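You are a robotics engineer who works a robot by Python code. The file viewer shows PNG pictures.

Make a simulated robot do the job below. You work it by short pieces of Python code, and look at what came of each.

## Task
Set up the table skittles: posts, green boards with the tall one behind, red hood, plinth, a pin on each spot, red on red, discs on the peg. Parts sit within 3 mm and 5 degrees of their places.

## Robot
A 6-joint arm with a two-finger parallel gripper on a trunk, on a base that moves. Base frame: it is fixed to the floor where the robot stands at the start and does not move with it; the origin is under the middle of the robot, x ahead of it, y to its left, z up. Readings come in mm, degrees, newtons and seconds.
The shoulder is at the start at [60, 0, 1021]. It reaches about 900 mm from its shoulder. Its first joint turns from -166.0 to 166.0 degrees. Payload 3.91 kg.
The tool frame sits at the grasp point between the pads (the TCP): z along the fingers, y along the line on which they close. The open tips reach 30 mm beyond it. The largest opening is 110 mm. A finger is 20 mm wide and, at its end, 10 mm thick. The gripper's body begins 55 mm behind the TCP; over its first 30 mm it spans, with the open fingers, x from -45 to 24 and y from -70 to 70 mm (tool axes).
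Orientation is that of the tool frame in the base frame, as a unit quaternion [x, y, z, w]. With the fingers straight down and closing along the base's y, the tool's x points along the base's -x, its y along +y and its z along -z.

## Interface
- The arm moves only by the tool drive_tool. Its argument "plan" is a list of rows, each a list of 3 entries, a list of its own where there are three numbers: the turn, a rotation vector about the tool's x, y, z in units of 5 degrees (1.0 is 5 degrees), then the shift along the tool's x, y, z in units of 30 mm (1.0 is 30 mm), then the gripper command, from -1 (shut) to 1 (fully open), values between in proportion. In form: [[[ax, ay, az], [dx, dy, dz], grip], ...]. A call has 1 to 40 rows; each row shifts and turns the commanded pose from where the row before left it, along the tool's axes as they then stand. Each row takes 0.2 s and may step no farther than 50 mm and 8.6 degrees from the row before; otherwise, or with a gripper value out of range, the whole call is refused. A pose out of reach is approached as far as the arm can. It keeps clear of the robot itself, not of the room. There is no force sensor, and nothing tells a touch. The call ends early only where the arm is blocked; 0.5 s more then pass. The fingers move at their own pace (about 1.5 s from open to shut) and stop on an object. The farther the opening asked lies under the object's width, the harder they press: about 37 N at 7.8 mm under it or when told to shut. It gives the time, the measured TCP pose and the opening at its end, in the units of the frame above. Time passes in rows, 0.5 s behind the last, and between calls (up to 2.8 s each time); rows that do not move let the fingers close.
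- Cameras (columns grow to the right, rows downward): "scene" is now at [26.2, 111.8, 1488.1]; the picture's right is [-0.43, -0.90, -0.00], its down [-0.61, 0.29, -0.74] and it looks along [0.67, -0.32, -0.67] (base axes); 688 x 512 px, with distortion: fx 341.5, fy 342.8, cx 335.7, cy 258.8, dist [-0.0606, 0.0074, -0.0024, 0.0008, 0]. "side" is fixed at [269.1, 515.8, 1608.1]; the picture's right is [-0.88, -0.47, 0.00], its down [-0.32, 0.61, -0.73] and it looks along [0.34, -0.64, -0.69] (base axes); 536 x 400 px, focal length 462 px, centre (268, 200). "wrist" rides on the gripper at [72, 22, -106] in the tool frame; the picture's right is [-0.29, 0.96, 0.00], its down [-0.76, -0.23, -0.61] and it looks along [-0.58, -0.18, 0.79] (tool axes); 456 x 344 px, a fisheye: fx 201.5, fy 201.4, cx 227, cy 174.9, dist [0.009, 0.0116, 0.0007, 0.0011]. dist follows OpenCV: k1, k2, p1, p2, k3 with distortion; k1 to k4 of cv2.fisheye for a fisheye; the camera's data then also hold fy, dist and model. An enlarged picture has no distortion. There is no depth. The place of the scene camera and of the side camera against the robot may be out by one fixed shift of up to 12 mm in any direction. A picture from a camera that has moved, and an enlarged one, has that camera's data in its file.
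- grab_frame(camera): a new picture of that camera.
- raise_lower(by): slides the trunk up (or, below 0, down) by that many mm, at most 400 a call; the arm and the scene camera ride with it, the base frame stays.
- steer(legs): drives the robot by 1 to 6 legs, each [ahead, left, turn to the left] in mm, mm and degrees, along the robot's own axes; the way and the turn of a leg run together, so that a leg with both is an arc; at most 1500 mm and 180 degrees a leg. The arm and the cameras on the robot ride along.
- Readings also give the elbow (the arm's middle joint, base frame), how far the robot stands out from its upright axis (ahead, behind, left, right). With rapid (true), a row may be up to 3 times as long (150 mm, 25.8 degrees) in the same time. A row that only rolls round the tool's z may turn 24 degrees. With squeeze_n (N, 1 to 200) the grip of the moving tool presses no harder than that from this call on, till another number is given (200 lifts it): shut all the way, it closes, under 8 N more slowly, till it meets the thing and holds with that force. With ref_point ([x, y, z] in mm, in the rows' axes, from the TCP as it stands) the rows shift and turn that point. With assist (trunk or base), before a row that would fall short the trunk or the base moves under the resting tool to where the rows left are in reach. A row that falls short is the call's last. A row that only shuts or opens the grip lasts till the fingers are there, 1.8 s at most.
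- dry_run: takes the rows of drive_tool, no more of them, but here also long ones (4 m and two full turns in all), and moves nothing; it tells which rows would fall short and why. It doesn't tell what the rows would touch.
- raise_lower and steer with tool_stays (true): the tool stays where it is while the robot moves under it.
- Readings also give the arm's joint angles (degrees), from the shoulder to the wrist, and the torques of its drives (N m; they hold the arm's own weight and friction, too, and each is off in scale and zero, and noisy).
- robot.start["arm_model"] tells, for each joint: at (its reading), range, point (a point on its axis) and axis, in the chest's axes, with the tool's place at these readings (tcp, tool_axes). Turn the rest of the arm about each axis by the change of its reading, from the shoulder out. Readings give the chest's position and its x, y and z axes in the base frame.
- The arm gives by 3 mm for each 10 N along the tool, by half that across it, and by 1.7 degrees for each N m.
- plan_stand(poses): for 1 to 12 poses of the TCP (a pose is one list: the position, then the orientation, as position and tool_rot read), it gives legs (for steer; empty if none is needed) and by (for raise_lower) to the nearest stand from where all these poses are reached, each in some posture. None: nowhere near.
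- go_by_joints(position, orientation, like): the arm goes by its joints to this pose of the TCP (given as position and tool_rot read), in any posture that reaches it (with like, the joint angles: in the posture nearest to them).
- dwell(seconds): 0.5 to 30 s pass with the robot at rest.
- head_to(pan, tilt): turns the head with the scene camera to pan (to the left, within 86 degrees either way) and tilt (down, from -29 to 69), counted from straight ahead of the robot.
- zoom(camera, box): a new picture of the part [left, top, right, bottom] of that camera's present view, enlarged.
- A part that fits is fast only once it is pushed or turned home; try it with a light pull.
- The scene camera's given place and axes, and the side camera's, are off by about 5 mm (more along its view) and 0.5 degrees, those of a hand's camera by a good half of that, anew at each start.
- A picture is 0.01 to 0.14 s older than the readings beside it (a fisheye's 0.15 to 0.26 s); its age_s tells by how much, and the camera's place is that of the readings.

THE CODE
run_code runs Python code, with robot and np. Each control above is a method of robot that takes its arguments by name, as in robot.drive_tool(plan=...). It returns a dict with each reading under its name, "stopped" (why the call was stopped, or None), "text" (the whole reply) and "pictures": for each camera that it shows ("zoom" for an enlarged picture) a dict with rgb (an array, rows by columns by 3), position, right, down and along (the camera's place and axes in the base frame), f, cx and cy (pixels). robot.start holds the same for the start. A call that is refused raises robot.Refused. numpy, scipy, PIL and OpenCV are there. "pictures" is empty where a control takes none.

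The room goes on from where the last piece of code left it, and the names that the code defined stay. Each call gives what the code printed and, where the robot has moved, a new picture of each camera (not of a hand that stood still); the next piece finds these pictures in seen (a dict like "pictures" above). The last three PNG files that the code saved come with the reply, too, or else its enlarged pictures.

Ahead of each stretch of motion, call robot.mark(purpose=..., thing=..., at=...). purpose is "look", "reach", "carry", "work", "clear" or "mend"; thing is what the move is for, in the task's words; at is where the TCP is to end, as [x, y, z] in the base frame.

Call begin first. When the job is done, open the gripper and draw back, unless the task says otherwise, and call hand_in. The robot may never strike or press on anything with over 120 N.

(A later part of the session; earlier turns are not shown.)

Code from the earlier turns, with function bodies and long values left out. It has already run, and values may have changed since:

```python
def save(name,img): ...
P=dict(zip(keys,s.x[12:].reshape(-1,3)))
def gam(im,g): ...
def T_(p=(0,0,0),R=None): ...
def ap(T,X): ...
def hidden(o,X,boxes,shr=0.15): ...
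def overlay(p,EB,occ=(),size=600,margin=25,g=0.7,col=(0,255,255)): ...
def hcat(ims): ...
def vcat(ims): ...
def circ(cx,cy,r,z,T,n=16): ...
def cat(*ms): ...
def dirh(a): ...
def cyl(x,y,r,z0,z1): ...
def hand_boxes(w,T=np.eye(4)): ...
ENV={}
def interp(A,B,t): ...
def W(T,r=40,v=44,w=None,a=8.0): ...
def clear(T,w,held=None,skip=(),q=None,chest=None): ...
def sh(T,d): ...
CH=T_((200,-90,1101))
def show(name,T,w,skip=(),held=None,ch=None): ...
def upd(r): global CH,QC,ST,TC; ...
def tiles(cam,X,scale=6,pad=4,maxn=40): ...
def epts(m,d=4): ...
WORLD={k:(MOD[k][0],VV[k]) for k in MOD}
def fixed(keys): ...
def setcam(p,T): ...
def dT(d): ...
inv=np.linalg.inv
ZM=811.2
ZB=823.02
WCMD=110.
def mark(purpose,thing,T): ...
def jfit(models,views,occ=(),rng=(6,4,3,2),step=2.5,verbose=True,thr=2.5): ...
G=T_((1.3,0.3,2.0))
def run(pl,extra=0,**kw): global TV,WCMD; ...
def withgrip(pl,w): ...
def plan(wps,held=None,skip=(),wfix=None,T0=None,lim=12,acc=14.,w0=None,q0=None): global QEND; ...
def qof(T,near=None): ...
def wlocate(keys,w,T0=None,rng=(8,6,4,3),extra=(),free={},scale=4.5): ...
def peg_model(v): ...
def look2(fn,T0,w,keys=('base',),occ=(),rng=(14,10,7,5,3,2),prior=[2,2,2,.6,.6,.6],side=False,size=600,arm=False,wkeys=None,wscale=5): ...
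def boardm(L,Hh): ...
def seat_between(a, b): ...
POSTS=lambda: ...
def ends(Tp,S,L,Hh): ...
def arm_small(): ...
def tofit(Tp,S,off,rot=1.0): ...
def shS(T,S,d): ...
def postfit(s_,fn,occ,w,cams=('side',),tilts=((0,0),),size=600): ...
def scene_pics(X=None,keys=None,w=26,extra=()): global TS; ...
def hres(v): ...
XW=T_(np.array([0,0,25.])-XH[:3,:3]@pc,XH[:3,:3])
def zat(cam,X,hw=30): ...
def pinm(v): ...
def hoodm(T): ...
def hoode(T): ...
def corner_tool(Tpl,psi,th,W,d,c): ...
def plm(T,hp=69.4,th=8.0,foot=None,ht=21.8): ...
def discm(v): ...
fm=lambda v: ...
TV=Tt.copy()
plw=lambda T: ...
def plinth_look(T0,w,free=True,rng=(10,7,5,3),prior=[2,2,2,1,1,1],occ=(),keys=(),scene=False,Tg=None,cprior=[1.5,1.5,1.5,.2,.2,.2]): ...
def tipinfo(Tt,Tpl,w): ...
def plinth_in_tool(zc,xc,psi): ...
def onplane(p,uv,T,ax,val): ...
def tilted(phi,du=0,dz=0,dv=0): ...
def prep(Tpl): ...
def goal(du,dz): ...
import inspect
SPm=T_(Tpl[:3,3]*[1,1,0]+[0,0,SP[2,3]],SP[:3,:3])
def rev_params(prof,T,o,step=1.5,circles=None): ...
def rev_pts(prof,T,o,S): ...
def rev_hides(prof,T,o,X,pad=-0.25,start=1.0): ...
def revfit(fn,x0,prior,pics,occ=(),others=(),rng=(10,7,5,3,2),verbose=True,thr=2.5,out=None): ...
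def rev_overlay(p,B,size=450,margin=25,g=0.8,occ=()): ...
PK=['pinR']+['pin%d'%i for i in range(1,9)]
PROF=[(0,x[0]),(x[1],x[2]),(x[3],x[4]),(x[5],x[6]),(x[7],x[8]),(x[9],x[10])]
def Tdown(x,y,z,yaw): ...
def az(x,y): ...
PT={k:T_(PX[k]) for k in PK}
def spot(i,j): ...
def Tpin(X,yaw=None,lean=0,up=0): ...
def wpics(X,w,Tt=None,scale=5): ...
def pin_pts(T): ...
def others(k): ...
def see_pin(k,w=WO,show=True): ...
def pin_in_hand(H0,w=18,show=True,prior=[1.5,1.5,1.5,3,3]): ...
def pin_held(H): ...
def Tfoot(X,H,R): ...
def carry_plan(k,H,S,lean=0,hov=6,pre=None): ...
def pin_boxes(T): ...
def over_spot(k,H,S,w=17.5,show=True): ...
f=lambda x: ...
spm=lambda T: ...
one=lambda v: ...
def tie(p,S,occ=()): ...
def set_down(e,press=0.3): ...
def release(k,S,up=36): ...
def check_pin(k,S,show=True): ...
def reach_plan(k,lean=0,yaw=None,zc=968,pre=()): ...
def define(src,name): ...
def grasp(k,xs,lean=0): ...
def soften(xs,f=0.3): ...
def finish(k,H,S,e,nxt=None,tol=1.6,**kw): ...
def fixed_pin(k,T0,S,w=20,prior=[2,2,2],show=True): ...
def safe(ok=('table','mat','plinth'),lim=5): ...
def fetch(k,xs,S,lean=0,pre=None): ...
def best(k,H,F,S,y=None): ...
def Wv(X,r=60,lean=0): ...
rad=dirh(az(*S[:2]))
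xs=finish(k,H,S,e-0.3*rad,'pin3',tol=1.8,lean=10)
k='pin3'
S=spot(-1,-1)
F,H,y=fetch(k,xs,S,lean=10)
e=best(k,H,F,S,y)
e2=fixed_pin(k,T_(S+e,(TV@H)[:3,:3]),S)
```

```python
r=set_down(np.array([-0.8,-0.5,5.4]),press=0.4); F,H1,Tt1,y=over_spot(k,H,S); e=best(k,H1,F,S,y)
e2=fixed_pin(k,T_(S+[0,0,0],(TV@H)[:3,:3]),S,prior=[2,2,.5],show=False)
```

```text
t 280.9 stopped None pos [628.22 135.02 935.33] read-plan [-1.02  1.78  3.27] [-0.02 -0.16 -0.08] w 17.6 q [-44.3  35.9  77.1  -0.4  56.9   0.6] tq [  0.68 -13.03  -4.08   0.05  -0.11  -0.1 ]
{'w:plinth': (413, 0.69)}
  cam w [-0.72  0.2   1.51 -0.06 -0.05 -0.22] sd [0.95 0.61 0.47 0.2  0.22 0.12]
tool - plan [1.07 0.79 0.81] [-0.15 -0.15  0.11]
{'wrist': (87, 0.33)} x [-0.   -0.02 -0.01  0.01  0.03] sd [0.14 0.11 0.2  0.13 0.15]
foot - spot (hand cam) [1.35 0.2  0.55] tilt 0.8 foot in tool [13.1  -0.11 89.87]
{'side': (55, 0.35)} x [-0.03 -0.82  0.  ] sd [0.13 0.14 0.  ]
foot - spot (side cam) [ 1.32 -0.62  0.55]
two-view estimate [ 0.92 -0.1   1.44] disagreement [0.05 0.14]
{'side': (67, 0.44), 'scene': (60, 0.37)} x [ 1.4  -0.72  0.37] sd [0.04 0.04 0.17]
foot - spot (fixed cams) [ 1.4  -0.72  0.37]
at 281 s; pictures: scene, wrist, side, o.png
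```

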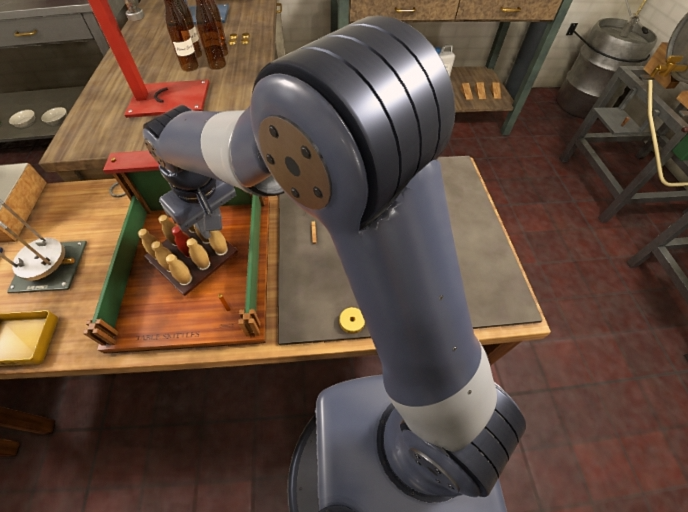

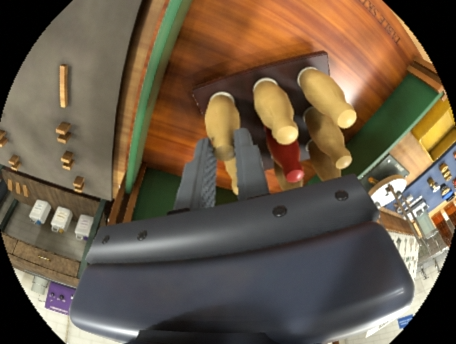

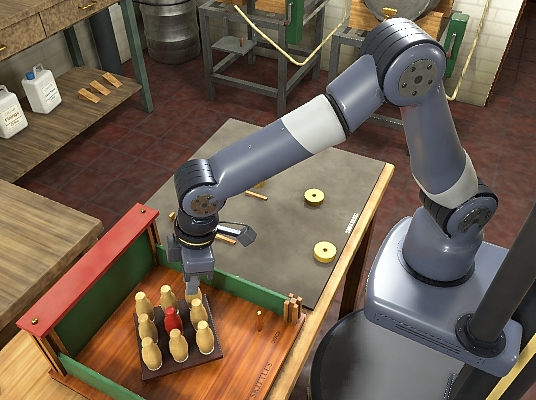

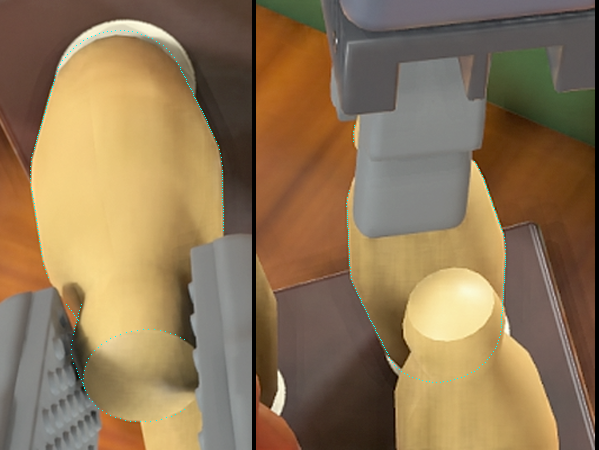

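```python
release(k,S,up=38); check_pin(k,S,show=False)
ims=[gam(zat('side',[P[d][0],P[d][1],ZM+8],22)['rgb'],1.3) for d in ('d1','d2','d3')]+[zat('side',[P['peg'][0],P['peg'][1],855],24)['rgb']]
save('o.png',vcat([hcat(ims[:2]),hcat(ims[2:])]))
ims=[zat('scene',[P['d3'][0],P['d3'][1],ZM+8],30)['rgb'],zat('scene',[P['peg'][0],P['peg'][1],855],30)['rgb']]; save('c.png',hcat(ims))
```

```text
rows 4 ikerr 0.02 margin 53 maxstep [0. 1. 1. 0. 2. 1.] min|J6| 57 q_end [-44.  34.  74.   0.  62.  -0.] 
  near: {('fing', 'pin2'): (10.6, 0)}
t 282.8 stopped None pos [628.22 135.02 973.33] read-plan [-0.82  2.68 -0.13] [-0.17 -0.1  -0.08] w 31.7 q [-44.3  33.7  73.9  -0.4  62.4   0.6] tq [ -0.62 -13.99  -5.68  -0.12  -0.2    0.  ]
pin3 side off [ 1.65 -0.75] n 73
pin3 scene off [ 2.34 -0.37] n 130
at 283 s; pictures: scene, wrist, side, o.png, c.png
```

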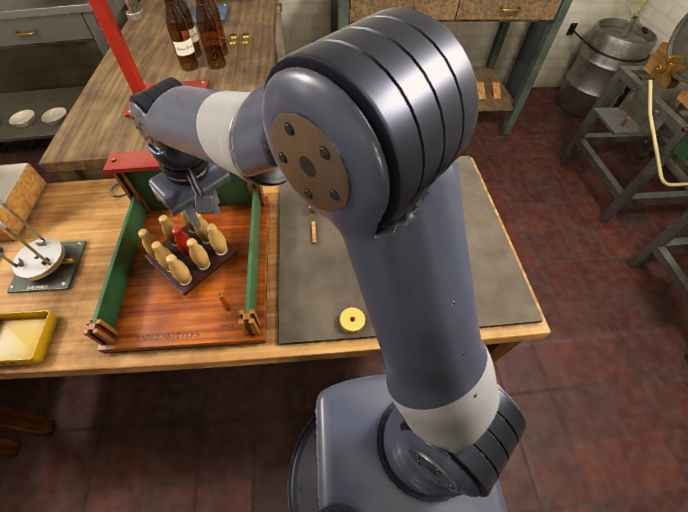

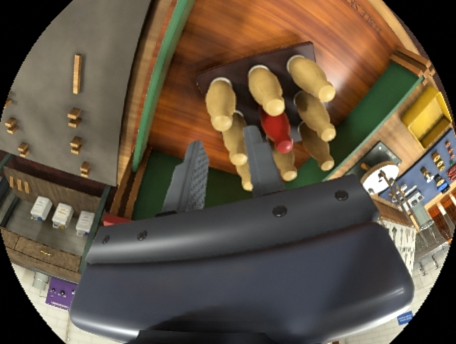

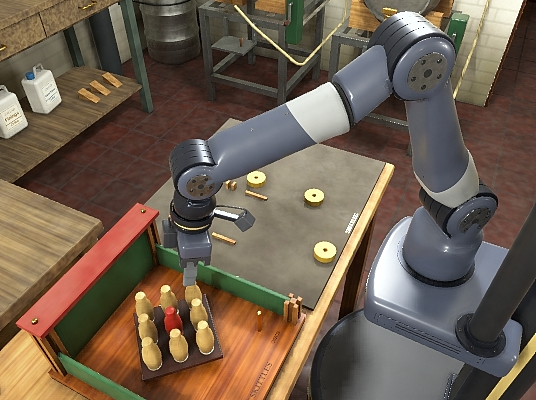

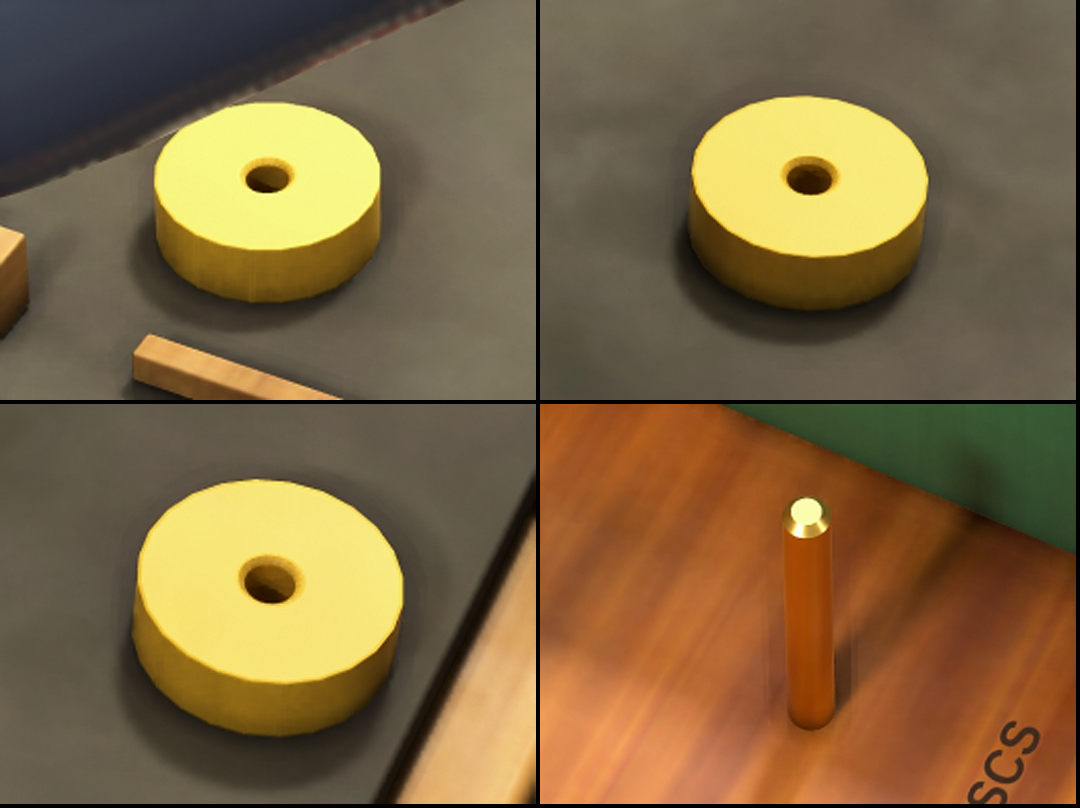

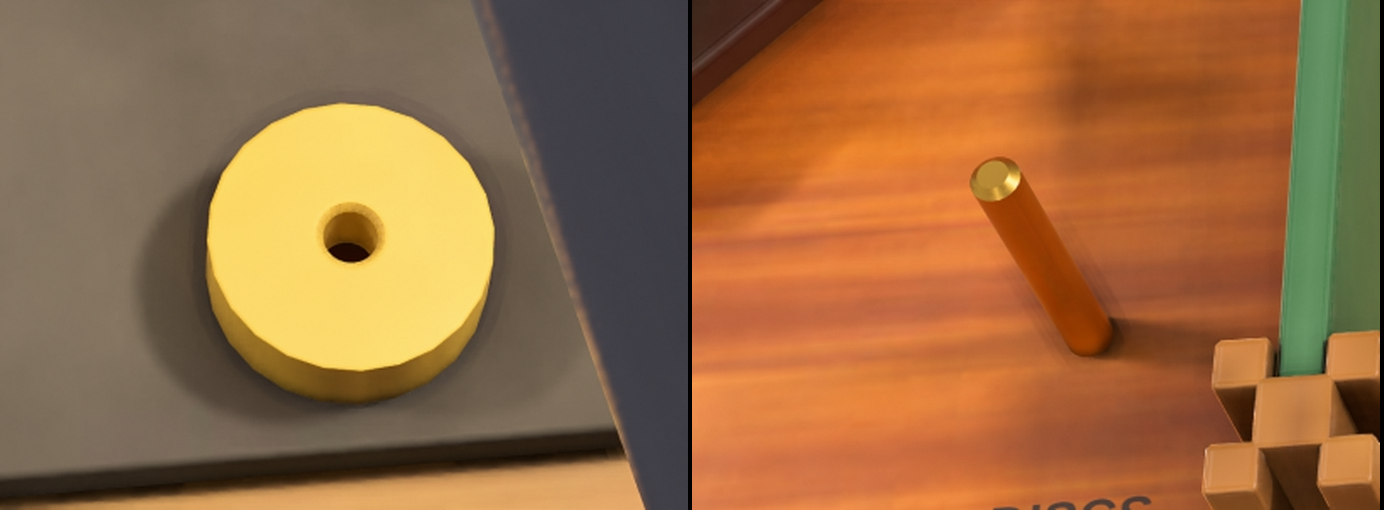

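```python
SPOT={'pin4':(1,1),'pin8':(1,0),'pin7':(1,-1),'pin6':(0,1),'pinR':(0,0),'pin1':(0,-1),'pin5':(-1,1),'pin2':(-1,0),'pin3':(-1,-1)}
ks=list(SPOT); Tg=T_((G@TC)[:3,3]*.5+TV[:3,3]*.5,TV[:3,:3]); hb=hand_boxes(32,Tg)
X=epts(plw(SPm)); X=X[~hidden(ap(Tg,XW[:3,3]),X,hb)]; ps=[dict(setcam(p,Tg@XW),w=.5) for p in tiles('wrist',X,scale=5)]
oc=sum([pin_boxes(PT[j]) for j in PK],[])
_,d=jfit(fixed(['plinth','b1','b2']),{'w':([dict(setcam(p,Tg@XW),w=.5) for p in tiles('wrist',np.vstack([X,epts(cat(*[WORLD[q][0](WORLD[q][1]) for q in('b1','b2')]),10)]),scale=5)],[2,2,2,.3,.3,.3],hb)},oc+POSTS(),rng=(20,14,10,7,5,3),step=1.5); Tt=Tg@XW@dT(d['w'])@inv(XW)
ims=[]
for kk in ('pin3','pin2','pin5'):
    Sx=spot(*SPOT[kk]); p=[dict(q,zmin=8) for q in wpics(pin_pts(T_(Sx)),32,Tt)]; f=lambda x:[(PROF,T_(Sx+[x[0],x[1],0]))]
    x=revfit(f,[0,0],[2,2],p,others=others(kk),rng=(14,10,7,5,3)); o_=rev_overlay(p[0],f(x),size=500,occ=p[0]['occ']); ims.append(o_); ims.append(overlay(p[0],(circ(0,0,12.72,0,T_(Sx),48),[]),size=300))
save('o.png',hcat(ims))
```

```text
{'w:plinth': (646, 0.47), 'w:b2': (1236, 0.27), 'w:b1': (652, 0.19)}
  cam w [ 1.67  2.7   1.61  0.08 -0.7  -0.34] sd [0.19 0.19 0.13 0.05 0.03 0.03]
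{'wrist': (128, 0.52)} x [2.13 1.19] sd [0.05 0.04]
{'wrist': (130, 0.54)} x [1.5  1.85] sd [0.03 0.05]
{'wrist': (130, 0.58)} x [0.26 1.82] sd [0.03 0.07]
at 283 s; pictures: none, as the robot has not moved
```

```python
ims=[]
for kk in ('pin3','pin2','pin5'):
    Sx=spot(*SPOT[kk]); p=dict(setcam(zat('wrist',Sx+[0,0,12],26),Tt@XW),cam='wrist',zmin=8,occ=hand_boxes(32,Tt)); f=lambda x:[(PROF,T_(Sx+[x[0],x[1],0]))]
    x=revfit(f,[0,0],[2,2],[p],others=others(kk),rng=(20,14,10,7,5,3),verbose=False)
    o=np.array(p['position']); a0=np.arctan2(*(o-Sx)[1::-1]); angs=a0+np.radians(np.arange(-62,63,4))
    one=lambda v:([(Sx+[v[0]+12.72*np.cos(a),v[1]+12.72*np.sin(a),0],Sx+[v[0]+12.72*np.cos(b),v[1]+12.72*np.sin(b),0]) for a,b in zip(angs[:-1],angs[1:])],[])
    V_,_=jfit({'p':(one,np.zeros(2),[2,2])},{'w':([p],None)},[],rng=(20,14,10,7,5,3),step=.4,verbose=False); print(kk,'pin',x,'spot',V_['p'],'pin - spot',x-V_['p'])
    im=rev_overlay(p,f(x),size=560,margin=60); ims.append(im); ims.append(overlay(p,one(V_['p']),size=300))
save('o.png',vcat([hcat(ims[::2]),hcat(ims[1::2])]))
```

```text
pin3 pin [2.03 1.06] spot [0.25 0.89] pin - spot [1.78 0.17]
pin2 pin [1.48 1.84] spot [0.16 1.04] pin - spot [1.31 0.8 ]
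pin5 pin [0.24 2.01] spot [0.16 1.06] pin - spot [0.09 0.95]
at 283 s; pictures: o.png
```

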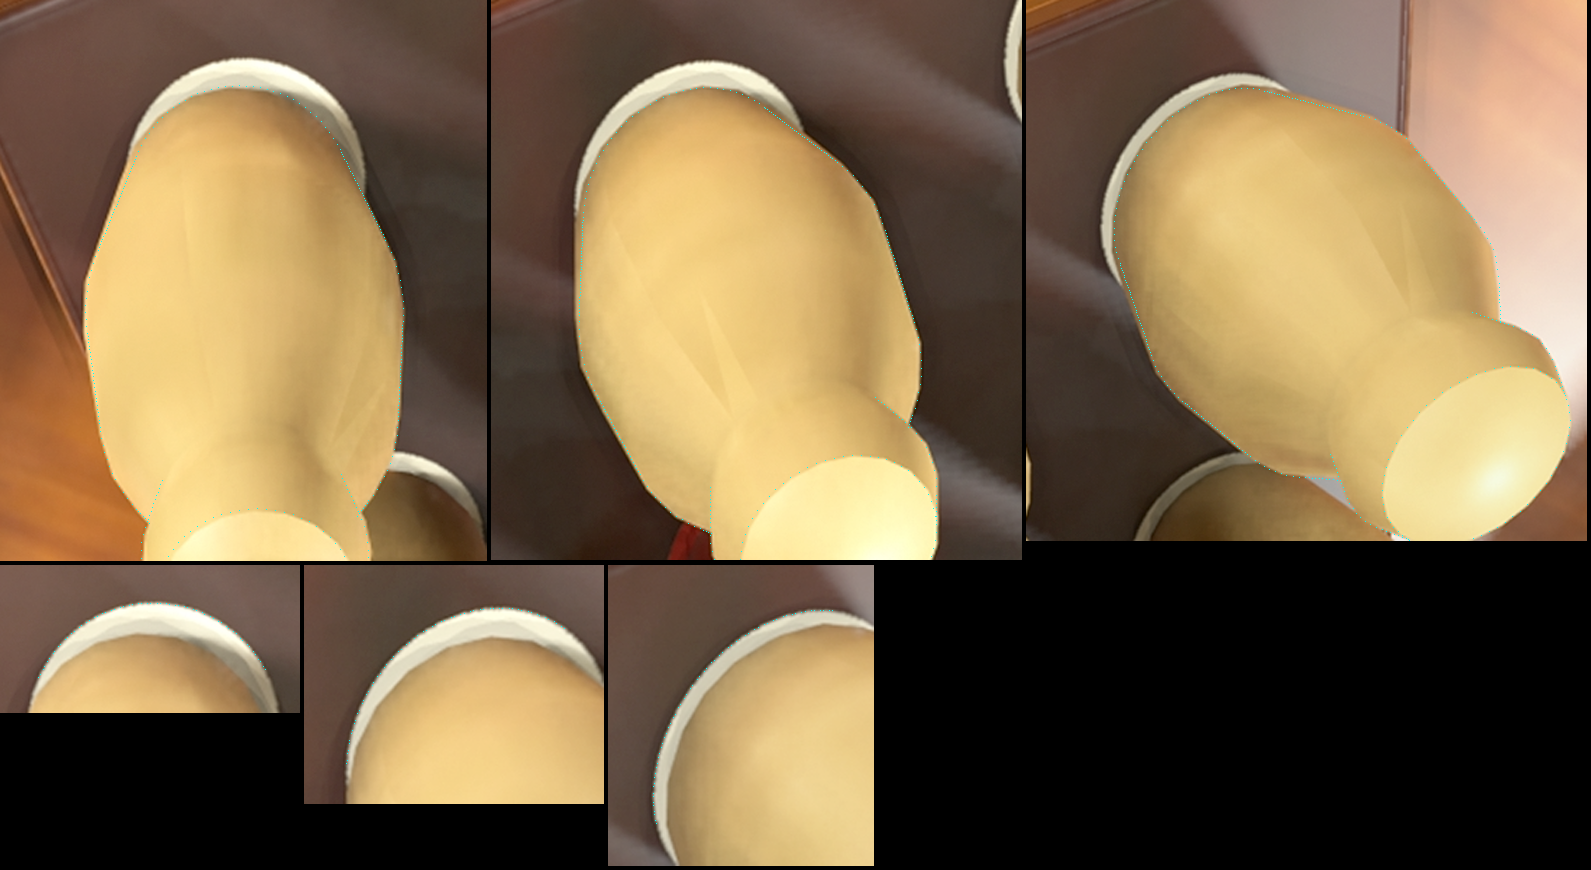

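```python
_=scene_pics(None,w=32)
def dprof(r,h): return [(0,r),(h,r)]
pics=[dict(zat('side',[P[d][0],P[d][1],ZM+8],30),cam='side') for d in ('d1','d2','d3')]+[dict(zat('scene',[P['d3'][0],P['d3'][1],ZM+8],45),cam='scene')]
f=lambda x:[(dprof(x[0],x[1]),T_((x[2+2*i],x[3+2*i],ZM))) for i in range(3)]
x=revfit(f,[25,15]+sum([list(P[d][:2]) for d in('d1','d2','d3')],[]),[2]*8,pics,rng=(14,10,7,5,3,2))
DR,DH=x[:2]; DX={d:np.array([x[2+2*i],x[3+2*i],ZM]) for i,d in enumerate(('d1','d2','d3'))}
for p in pics[2:]:
    for r0,z0 in ((6,DH),(4.6,DH-1.4)):
        V_,_=jfit({'h':(lambda v:(circ(v[0],v[1],v[2],v[3],T_(DX['d3']),32),[]),np.array([0,0,r0,z0]),[1,1,1,0])},{'c':([p],None)},rng=(3,2,2),step=.4,verbose=False); print(p['cam'],V_['h'])
pp=[dict(zat('side',[P['peg'][0],P['peg'][1],855],26),cam='side'),dict(zat('scene',[P['peg'][0],P['peg'][1],855],35),cam='scene')]
g=lambda x:[([(0,x[2]),(x[3]-x[5],x[2]),(x[3],x[4])],T_((x[0],x[1],ZB)))]
xp=revfit(g,[504.3,113,4,58.4,2.6,1.5],[1,1,.5,1,.5,.5],pp,rng=(7,5,3,2))
save('o.png',hcat([rev_overlay(pics[2],f(x)[2:],size=450),rev_overlay(pics[3],f(x)[2:],size=450)]+[rev_overlay(p,g(xp),size=450) for p in pp]))
for kk in ('b1','b2','postA','postB','postC','postD','plinth','battens','peg'): print(kk,[(b[0][:3,3].round(0).tolist(),b[1].round(1).tolist()) for b in ENV[kk]][:3])
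```

```text
scene vs ref [-0.48  0.24  0.31  0.07  0.1  -0.04]
{'side': (494, 0.29), 'scene': (164, 0.55)} x [  23.9    14.52  723.87 -265.94  564.72 -274.55  471.95 -125.59] sd [0.02 0.05 0.04 0.06 0.04 0.06 0.03 0.03]
side [-0.27 -0.03  5.72 14.52]
side [-0.17 -0.    4.53 13.12]
scene [ 0.25 -0.13  5.67 14.52]
scene [ 0.36 -0.13  4.53 13.12]
{'side': (100, 0.62), 'scene': (96, 0.41)} x [504.2  112.94   3.82  59.19   2.53   1.41] sd [0.02 0.02 0.02 0.14 0.06 0.21]
b1 [([612.0, 337.0, 852.0], [3.7, 152.6, 28.5])]
b2 [([621.0, 67.0, 852.0], [3.7, 152.6, 28.5])]
postA [([444.0, 323.0, 853.0], [4.0, 4.0, 29.7]), ([444.0, 341.0, 853.0], [4.0, 4.0, 29.7]), ([461.0, 324.0, 853.0], [4.0, 4.0, 29.7])]
postB [([452.0, 53.0, 853.0], [4.0, 4.0, 29.7]), ([452.0, 71.0, 853.0], [4.0, 4.0, 29.7]), ([470.0, 54.0, 853.0], [4.0, 4.0, 29.7])]
postC [([763.0, 334.0, 893.0], [4.0, 4.0, 69.8]), ([763.0, 351.0, 893.0], [4.0, 4.0, 69.8]), ([781.0, 334.0, 893.0], [4.0, 4.0, 69.8])]
postD [([772.0, 64.0, 893.0], [4.0, 4.0, 69.8]), ([771.0, 81.0, 893.0], [4.0, 4.0, 69.8]), ([789.0, 65.0, 893.0], [4.0, 4.0, 69.8])]
plinth [([628.0, 202.0, 840.0], [69.0, 69.0, 4.9]), ([628.0, 202.0, 829.0], [39.3, 39.3, 6.0])]
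battens [([691.0, -56.0, 815.0], [29.5, 4.0, 4.0]), ([696.0, -215.0, 815.0], [29.5, 4.0, 4.0])]
peg [([504.0, 113.0, 853.0], [4.2, 4.2, 29.5])]
at 283 s; pictures: o.png
```

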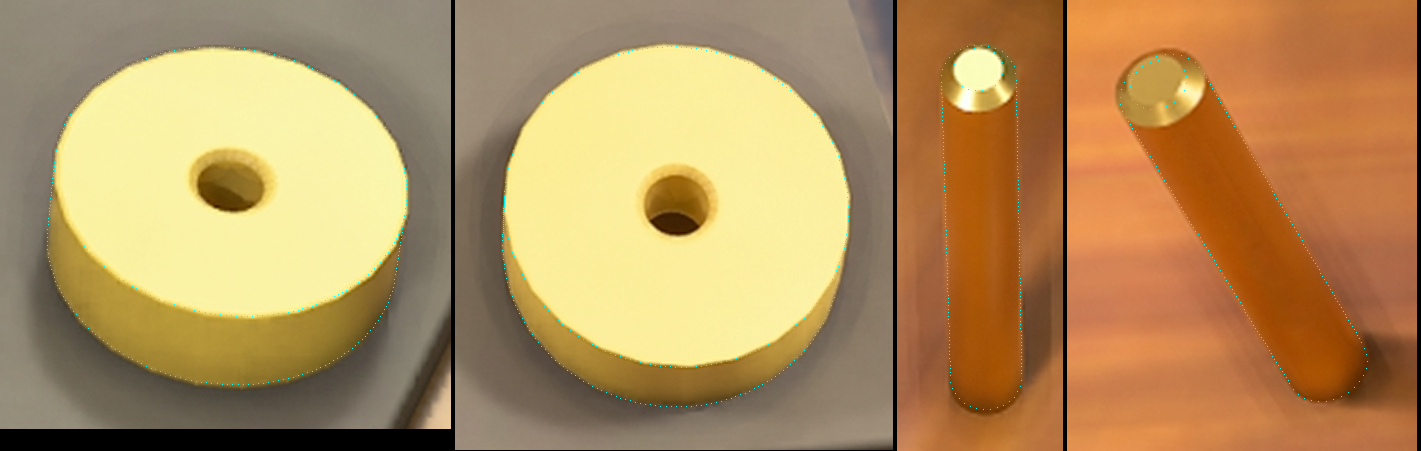

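```python
DP=dprof(DR,DH); PEG=np.array([xp[0],xp[1],ZB]); PEGP=g(xp)[0][0]; ZT=ZB+xp[3]; YD=72; WD=59; WDG=43
for d in DX: ENV[d]=[cyl(DX[d][0],DX[d][1],DR,ZM,ZM+DH)]
def Tdisc(X,yaw=YD): return Tdown(X[0],X[1],X[2]+33,yaw)
for nm,X in list(DX.items())+[('peg',PEG)]: show(nm,Tdisc(X),WD,skip=(nm,),ch=G@CH)
print({kk:vv for kk,vv in clear(Tdisc(PEG),WD).items()})
def reach_disc(d,first=None):
    Tg=Tdisc(DX[d]); Th=sh(Tg,[0,0,20]); Tu=sh(Tg,[0,0,70]); p0=TV[:3,3]
    wps=first+[W(Tu,r=40,w=WD),W(Th,v=18)]
    return plan(wps),Th
k='d3'; pl,Th=reach_disc(k,[W(interp(TV,Tdisc(DX[k]),.3)*1 if False else T_([590,50,975],interp(TV,Tdisc(DX[k]),.35)[:3,:3]),r=50)])
for T,w in pl[1]: print(T[:3,3].round(1),w)
```

```text
d1 [ 724. -266.  844.] [([5.0, 42.0, 85.0, 0.0, 53.0, -76.0], 62), ([5.0, 42.0, 85.0, -180.0, -53.0, 104.0], -16)] {('fing', 'table'): 8.7, ('fing', 'mat'): 3.0}
d2 [ 565. -275.  844.] [([8.0, 25.0, 116.0, 0.0, 39.0, -80.0], 36), ([8.0, 25.0, 116.0, -180.0, -39.0, 100.0], -16)] {('fing', 'table'): 8.7, ('fing', 'mat'): 3.0}
d3 [ 472. -126.  844.] [([-25.0, 17.0, 129.0, 0.0, 34.0, -47.0], 23), ([-25.0, 17.0, 129.0, -180.0, -34.0, 133.0], -16)] {('fing', 'table'): 8.7, ('fing', 'mat'): 3.0}
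peg [504. 113. 856.] [([-53.0, 36.0, 95.0, 0.0, 50.0, -18.0], 57), ([-53.0, 36.0, 95.0, -180.0, -50.0, 162.0], -16)] {('fing', 'base'): 3.0}
{('fing', 'table'): 20.5, ('fing', 'base'): 3.0, ('fing', 'peg'): 25.3, ('fing', 'b2'): 20.3}
rows 12 ikerr 0.04 margin 24 maxstep [3. 4. 7. 1. 5. 6.] min|J6| 39 q_end [-25.  13. 128.   0.  39. -47.] 
  near: {('fing', 'd3'): (10.2, 11)}
[625.6 129.2 973.4] 31
[617.8 111.9 973.8] 31
[604.7  83.1 974.1] 31
[585.7  46.6 970.5] 31
[564.3  11.8 961.8] 59
[541.8 -21.6 950.2] 59
[519.4 -55.  938.6] 59
[496.9 -88.4 927.1] 59
[ 478.9 -115.2  910.4] 59
[ 472.7 -124.5  888. ] 59
[ 471.9 -125.6  870.6] 59
[ 471.9 -125.6  864.2] 59
at 283 s; pictures: none, as the robot has not moved
```

```python
def disc_pts(T): return ap(T,[[DR*np.cos(a),DR*np.sin(a),z] for z in(0,DH) for a in np.arange(0,6.28,.3)])
def see_disc(d):
    ps=wpics(disc_pts(T_(DX[d])),WD,scale=4); f=lambda x:[(DP,T_(x))]
    x=revfit(f,DX[d]-((G@TC)[:3,3]-TV[:3,3])*.5,[2,2,1.2],ps,rng=(20,14,10,7,5,3,2))
    print('disc seen - known',x-DX[d],'in tool',ap(inv(TV),x)); save('o.png',hcat([rev_overlay(p,f(x),size=450,occ=p['occ']) for p in ps[:3]])); return x
mark('reach','disc',Th); r=run(pl,extra=2); xs=see_disc(k)
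```

```text
t 285.6 stopped None pos [ 471.95 -125.59  864.2 ] read-plan [-0.45  0.99  1.2 ] [-0.14 -0.39 -0.23] w 59.0 q [-26.   12.7 127.8  -0.5  39.3 -45.3] tq [ 0.16 -6.02 -2.85 -0.05  0.01 -0.01]
{'wrist': (155, 0.24)} x [ 470.68 -126.33  810.65] sd [0.04 0.05 0.13]
disc seen - known [-1.27 -0.74 -0.55] in tool [ 1.1   0.98 53.55]
at 286 s; pictures: scene, wrist, side, o.png
```

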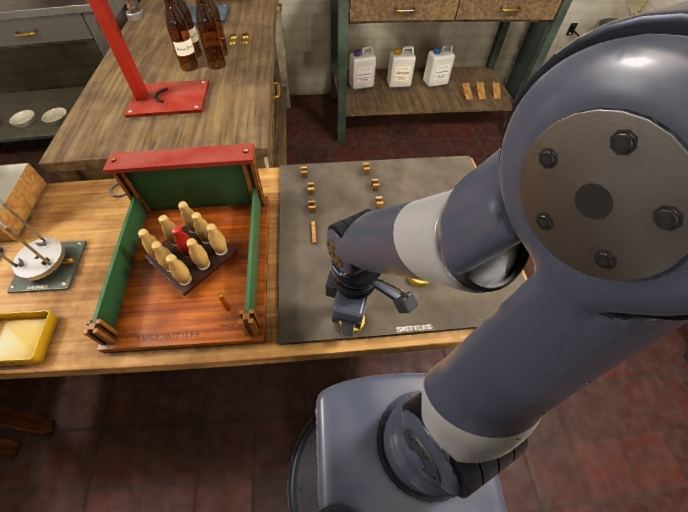

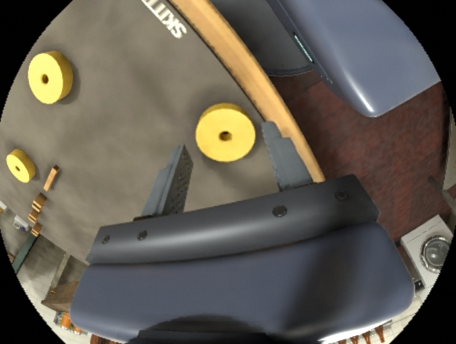

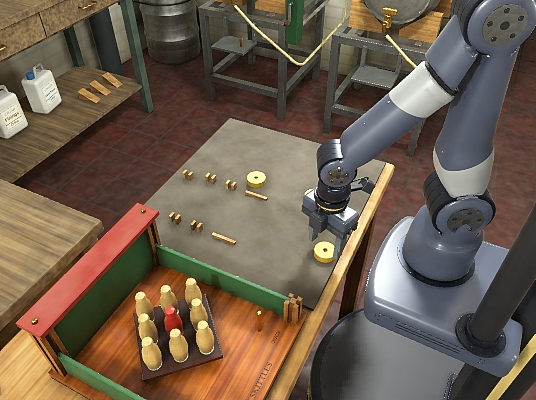

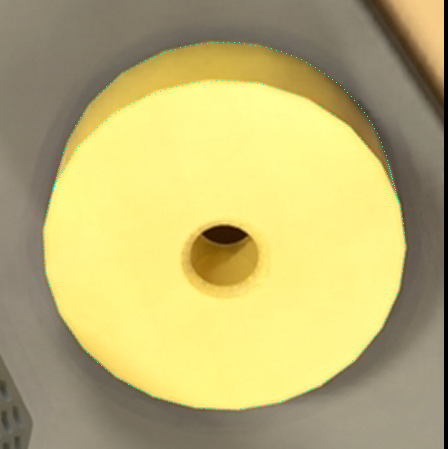

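```python
def disc_in_hand(H0,Tt=None,show=False,prior=[1.5,1.5,1.5,1.5,1.5],rng=(14,10,7,5,3,2)):
    Tt=TV if Tt is None else Tt; ps=wpics(ap(Tt,disc_pts(H0)),47,Tt,scale=4); hd=T_((0,0,DH/2))
    g_=lambda x:H0@hd@dT(np.r_[x,0])@inv(hd); f=lambda x:[(DP,Tt@g_(x))]
    x=revfit(f,np.zeros(5),prior,ps,rng=rng); H=g_(x); print('disc in tool',H[:3,3],'axis',(Tt@H)[:3,2])
    if show: save('c.png',hcat([rev_overlay(p,f(x),size=450,occ=p['occ']) for p in ps[:3]]))
    return H
def disc_held(H): return ap(H,np.array([[r*np.cos(a),r*np.sin(a),z] for z in(0,7,DH) for r in(8,16,DR) for a in np.arange(0,6.28,.2)]))
def fetch_disc(d,xs):
    Tg=Tdisc(xs+[0,0,0.3]); pl=plan([W(sh(Tg,[0,0,10]),r=5,v=12),W(Tg,v=11)],skip=(d,))
    mark('reach','disc',Tg); r=run(withgrip(pl,WDG),extra=1); assert 44.5<r['gripper_width']<49
    H=disc_in_hand(inv(TV)@T_(xs),prior=[1.5,1.5,1.5,.7,.7]); TV[2,3]+=ZM-ap(TV,H[:3,3])[2]; TV[:2,3]+=(DX[d]-xs)[:2]
    R=TV[:3,:3]; F0=ap(TV,H[:3,3]); Th=Tfoot([PEG[0],PEG[1],ZT+6],H,R)
    pl=plan([W(Tfoot([F0[0],F0[1],905],H,R),r=70,v=40),W(Tfoot([PEG[0],PEG[1],912],H,R),r=17),W(Th,v=14)],held=disc_held(H),skip=(d,))
    bad={kk:vv for kk,vv in WORST.items() if vv[0]<8 and kk[1] not in('mat','table','peg')}; assert not bad,bad
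    mark('carry','disc',Th); run(pl,extra=2); return H
def over_peg(H,zpri=1.5):
    Tg=T_((G@TC)[:3,3]*.5+TV[:3,3]*.5,TV[:3,:3]); H=disc_in_hand(H,Tg,prior=[.5,.5,.5,.5,.5],rng=(7,5,3,2)); T0=Tg@H; c=T0[:3,3]; hb=hand_boxes(49,Tg)
    scene_pics(None,w=48,extra=[cyl(c[0],c[1],25,c[2],c[2]+15)])
    pa=dict(zat('side',c+[0,0,-8],30),cam='side',occ=hb); pb=dict(zat('scene',c+[0,0,-8],45),cam='scene',occ=hb)
    f=lambda x:[(DP,sh(T0,x))]; x=revfit(f,np.zeros(3),[2,2,zpri],[pa,pb],rng=(14,10,7,5,3,2)); e=c+x-[PEG[0],PEG[1],ZT]; print('disc - peg top (fixed cams)',e)
    save('o.png',hcat([rev_overlay(p,f(x)+[(PEGP,T_(PEG))],size=600,occ=p['occ']) for p in (pa,pb)])); return e,H,sh(Tg,x)
H=fetch_disc(k,xs); e,H,Tt=over_peg(H)
```

```text
rows 3 ikerr 0.02 margin 23 maxstep [1. 2. 1. 1. 3. 1.] min|J6| 34 q_end [-25.  17. 129.   0.  34. -47.] 
  near: {('fing', 'mat'): (2.7, 2), ('fing', 'table'): (8.4, 2)}
t 287.2 stopped None pos [ 470.68 -126.33  843.95] read-plan [-0.28  1.73  1.15] [-0.14 -0.39 -0.23] w 47.0 q [-26.1  16.5 129.1  -0.6  34.2 -45.1] tq [ 0.56 -6.04 -3.08 -0.11 -0.09  0.02]
{'wrist': (135, 0.21)} x [-0.21  0.75  0.27  0.33  0.4 ] sd [0.06 0.06 0.13 0.18 0.21]
disc in tool [-0.67  0.49 33.03] axis [ 0.01 -0.01  1.  ]
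rows 11 ikerr 0.02 margin 23 maxstep [6. 5. 7. 1. 8. 6.] min|J6| 34 q_end [-53.  29.  91.   0.  60. -18.] 
  near: {('fing', 'mat'): (6.3, 0), ('held', 'table'): (8.8, 0), ('held', 'mat'): (3.1, 0), ('held', 'peg'): (7.2, 10)}
t 289.9 stopped None pos [504.46 112.15 921.24] read-plan [-2.66 -0.75  0.76] [-0.24 -0.45 -0.23] w 47.0 q [-54.   28.4  91.7  -0.4  59.9 -17.4] tq [  0.09 -12.08  -4.22   0.    -0.05  -0.01]
{'wrist': (133, 0.2)} x [-0.02 -0.03  0.05  0.15 -0.08] sd [0.05 0.06 0.13 0.19 0.21]
disc in tool [-0.66  0.5  32.98] axis [ 0.01 -0.01  1.  ]
scene vs ref [ 0.66  0.11 -0.02  0.05  0.04 -0.03]
{'side': (76, 0.79), 'scene': (96, 0.66)} x [ 0.85 -0.83 -1.79] sd [0.05 0.03 0.07]
disc - peg top (fixed cams) [-0.49 -1.21  4.64]
at 290 s; pictures: scene, wrist, side, o.png
```

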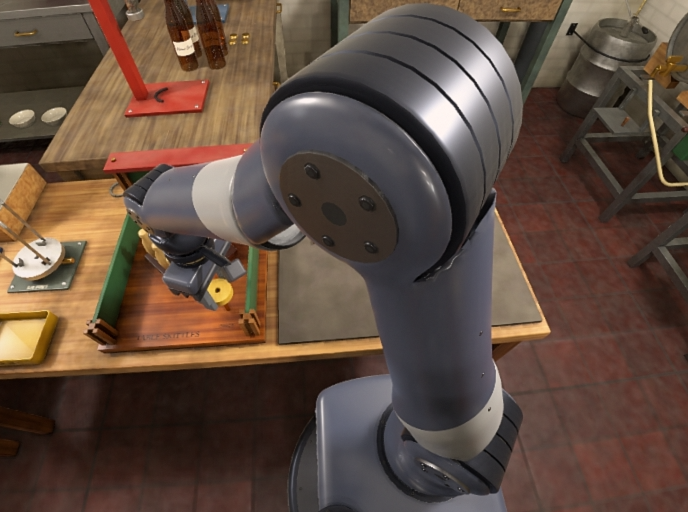

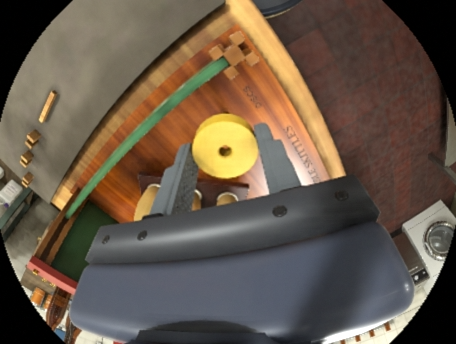

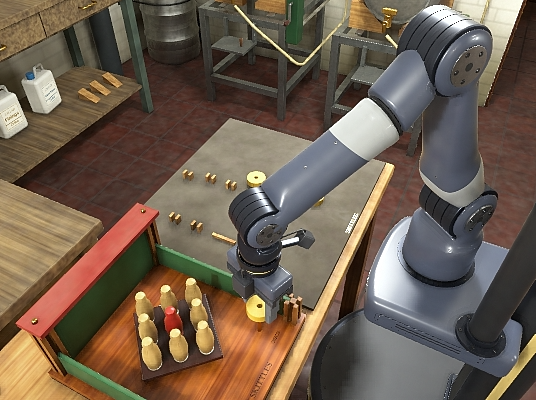

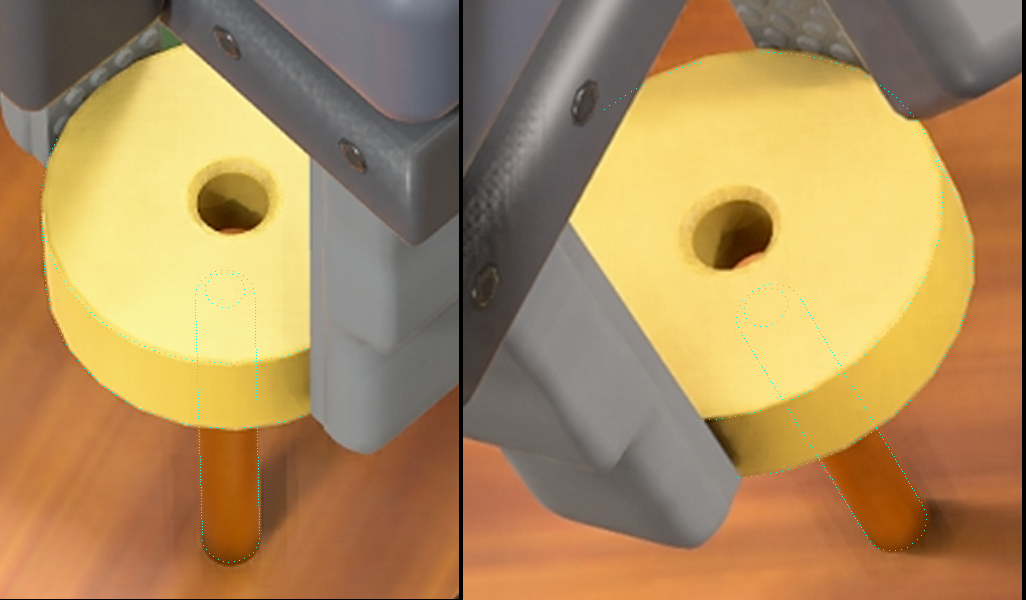

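```python
def hole_vs_peg(Tdk):
    c=Tdk[:3,3]; A_=[];b_=[]; ims=[]; hb=hand_boxes(49,Tdk@inv(H))
    for cam,hw in(('side',30),('scene',45)):
        p=dict(zat(cam,c+[0,0,-8],hw),cam=cam,occ=hb); d=(c-np.array(p['position']))*[1,1,0]; d/=np.linalg.norm(d); n=np.array([-d[1],d[0],0])
        hm=lambda v:(circ(0,0,v[2],DH,sh(Tdk,[v[0],v[1],0]),32),[])
        V_,_=jfit({'h':(hm,np.array([0,0,5.7]),[1.5,1.5,.1])},{'c':([p],None)},hb,rng=(5,3,2,2),step=.4,verbose=False,thr=1.5); h1=V_['h']
        hm2=lambda v:(circ(0,0,v[2],DH-1.3,sh(Tdk,[v[0],v[1],0]),32),[])
        V_,_=jfit({'h':(hm2,np.array([h1[0],h1[1],4.53]),[1.5,1.5,.1])},{'c':([p],None)},hb,rng=(4,3,2,2),step=.4,verbose=False); h2=V_['h']
        o={}; s=revfit(lambda x:[(PEGP,T_(PEG+n*x[0]))],[0],[1],[dict(p,zmin=STACK+3)],others=[(DP,Tdk)]+[(DP,T_(PEG+[0,0,DH*i])) for i in range(int(round(STACK/DH)))],rng=(6,4,3,2),verbose=False,out=o) if True else [0]
        l1=(c+np.r_[h1[:2],0]-PEG)@n; l2=(c+np.r_[h2[:2],0]-PEG)@n; print(cam,'hole lateral %.2f %.2f'%(l1,l2),'peg %.2f'%s[0],'n',sum(len(m[2]) for m in o['M']))
        A_.append(n[:2]); b_.append((l1+l2)/2-s[0]); ims.append(overlay(p,(hm(h1)[0]+hm2(h2)[0],[]),size=350))
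    save('c.png',hcat(ims)); e=np.linalg.solve(np.array(A_),np.array(b_)); print('hole - peg',e); return e
STACK=0; e2=hole_vs_peg(Tt@H)
```

```text
side hole lateral -1.30 -1.29 peg -0.09 n 30
scene hole lateral -0.88 -0.84 peg -0.18 n 24
hole - peg [-0.67 -1.24]
at 290 s; pictures: c.png
```

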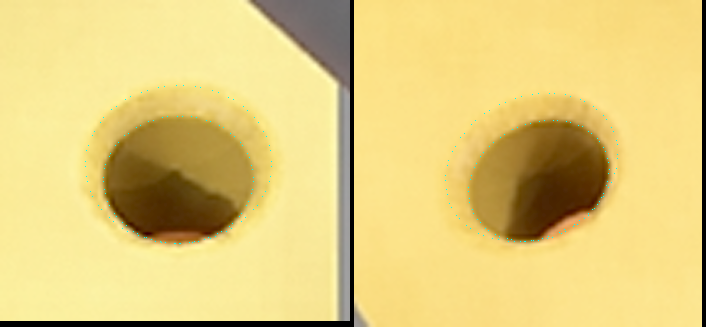

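```python
def enter(e2,h,depth=9):
    c=np.r_[-e2[0],-e2[1],0]; Ts=[sh(TV,c+[0,0,-z]) for z in (h*.45,h+1,h+depth*.55,h+depth)]
    mark('work','disc',Ts[-1]); return run((TV.copy(),[(T,WCMD) for T in Ts]),extra=1)
r=enter(e2*.9,4.6); e,H,Tt=over_peg(H); e2=hole_vs_peg(Tt@H)
```

```text
t 291.1 stopped None pos [505.07 113.27 907.64] read-plan [-1.07 -0.97  1.36] [-0.24 -0.45 -0.23] w 47.0 q [-53.9  29.9  92.3  -0.4  57.9 -17.5] tq [  0.22 -11.67  -4.1   -0.2   -0.16   0.02]
{'wrist': (135, 0.26)} x [-0.    0.05 -0.05 -0.11 -0.02] sd [0.05 0.06 0.13 0.18 0.2 ]
disc in tool [-0.69  0.5  33.03] axis [ 0.01 -0.01  1.  ]
scene vs ref [ 0.66  0.11 -0.02  0.05  0.04 -0.03]
{'side': (74, 0.69), 'scene': (94, 0.67)} x [ 0.71 -0.77 -2.14] sd [0.05 0.03 0.07]
disc - peg top (fixed cams) [ 0.77 -0.12 -9.06]
side hole lateral 0.40 0.34 peg -0.18 n 10
scene hole lateral -0.80 -0.66 peg -0.11 n 8
hole - peg [ 0.77 -0.24]
at 291 s; pictures: scene, wrist, side, o.png, c.png
```

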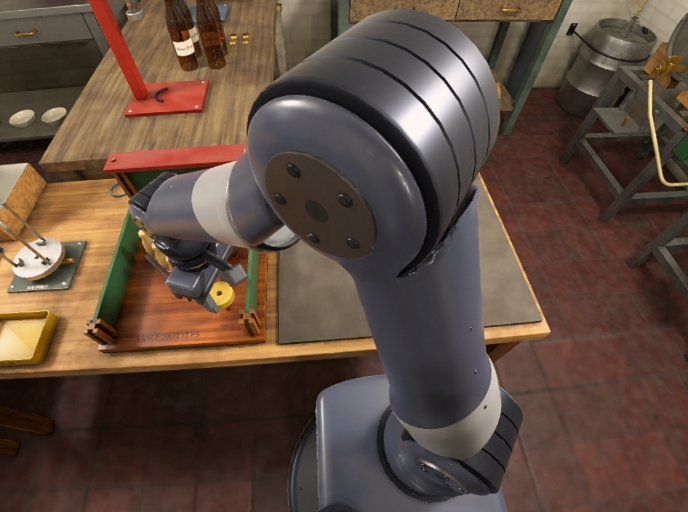

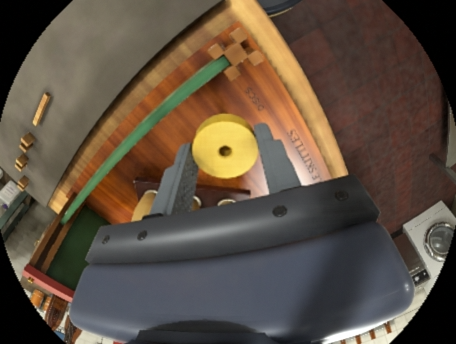

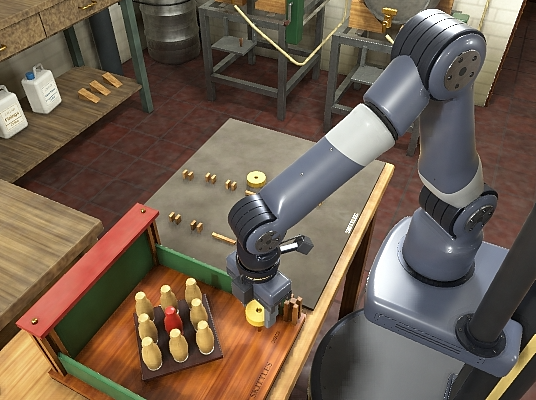

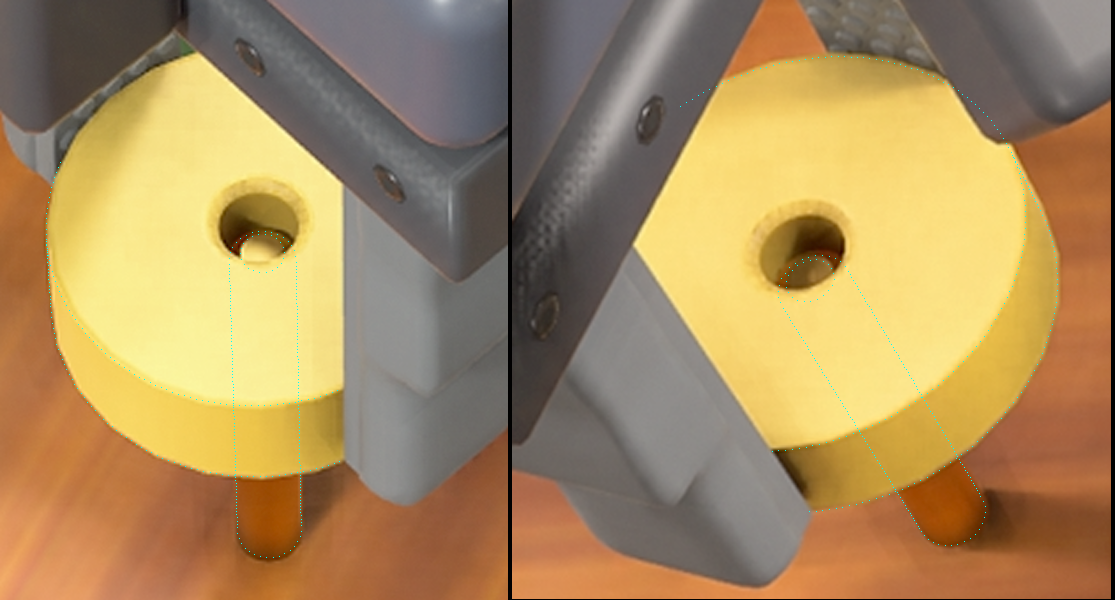

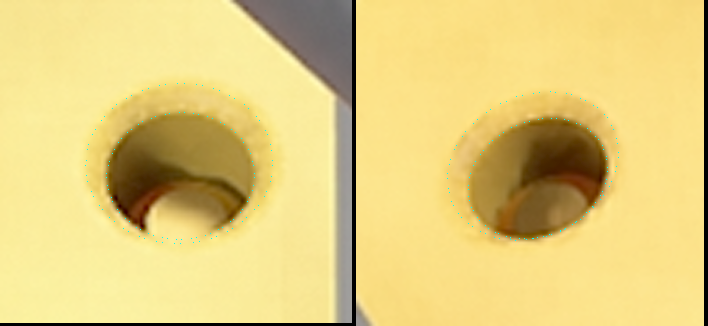

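```python
def slide(e2,e,press=0.5):
    dz=ZT+e[2]-(ZB+STACK)+press; c=np.r_[-e2[0],-e2[1],0]; T2=sh(TV,c+[0,0,-dz])
    pl=plan([W(sh(TV,c+[0,0,-5]),r=2,v=12),W(T2,v=16)],skip=('peg',k,'stack')); mark('work','disc',T2); return run(pl,extra=1)
r=slide(e2,e); e,H,Tt=over_peg(H); print('disc bottom above its rest',ZT+e[2]-ZB-STACK)
```

```text
rows 5 ikerr 0.03 margin 57 maxstep [0. 1. 1. 0. 2. 1.] min|J6| 50 q_end [-54.  35.  95.   0.  50. -18.] 
  near: {('fing', 'base'): (4.0, 4)}
t 292.5 stopped None pos [504.29 113.5  857.01] read-plan [-1.69 -0.4  -0.01] [-0.24 -0.45 -0.23] w 47.0 q [-54.   35.3  94.6  -0.5  50.1 -17.4] tq [  0.26 -12.56  -3.76  -0.19  -0.01   0.09]
{'wrist': (129, 0.25)} x [-0.07 -0.09  0.2  -0.38  0.22] sd [0.06 0.06 0.13 0.18 0.2 ]
disc in tool [-0.53  0.55 32.83] axis [0.01 0.   1.  ]
scene vs ref [ 0.43  0.02  0.09  0.03  0.05 -0.01]
{'side': (75, 0.36), 'scene': (63, 0.4)} x [ 1.7  -0.61 -1.3 ] sd [0.05 0.04 0.08]
disc - peg top (fixed cams) [  0.59   0.42 -59.34]
disc bottom above its rest -0.1464775945916017
at 293 s; pictures: scene, wrist, side, o.png
```

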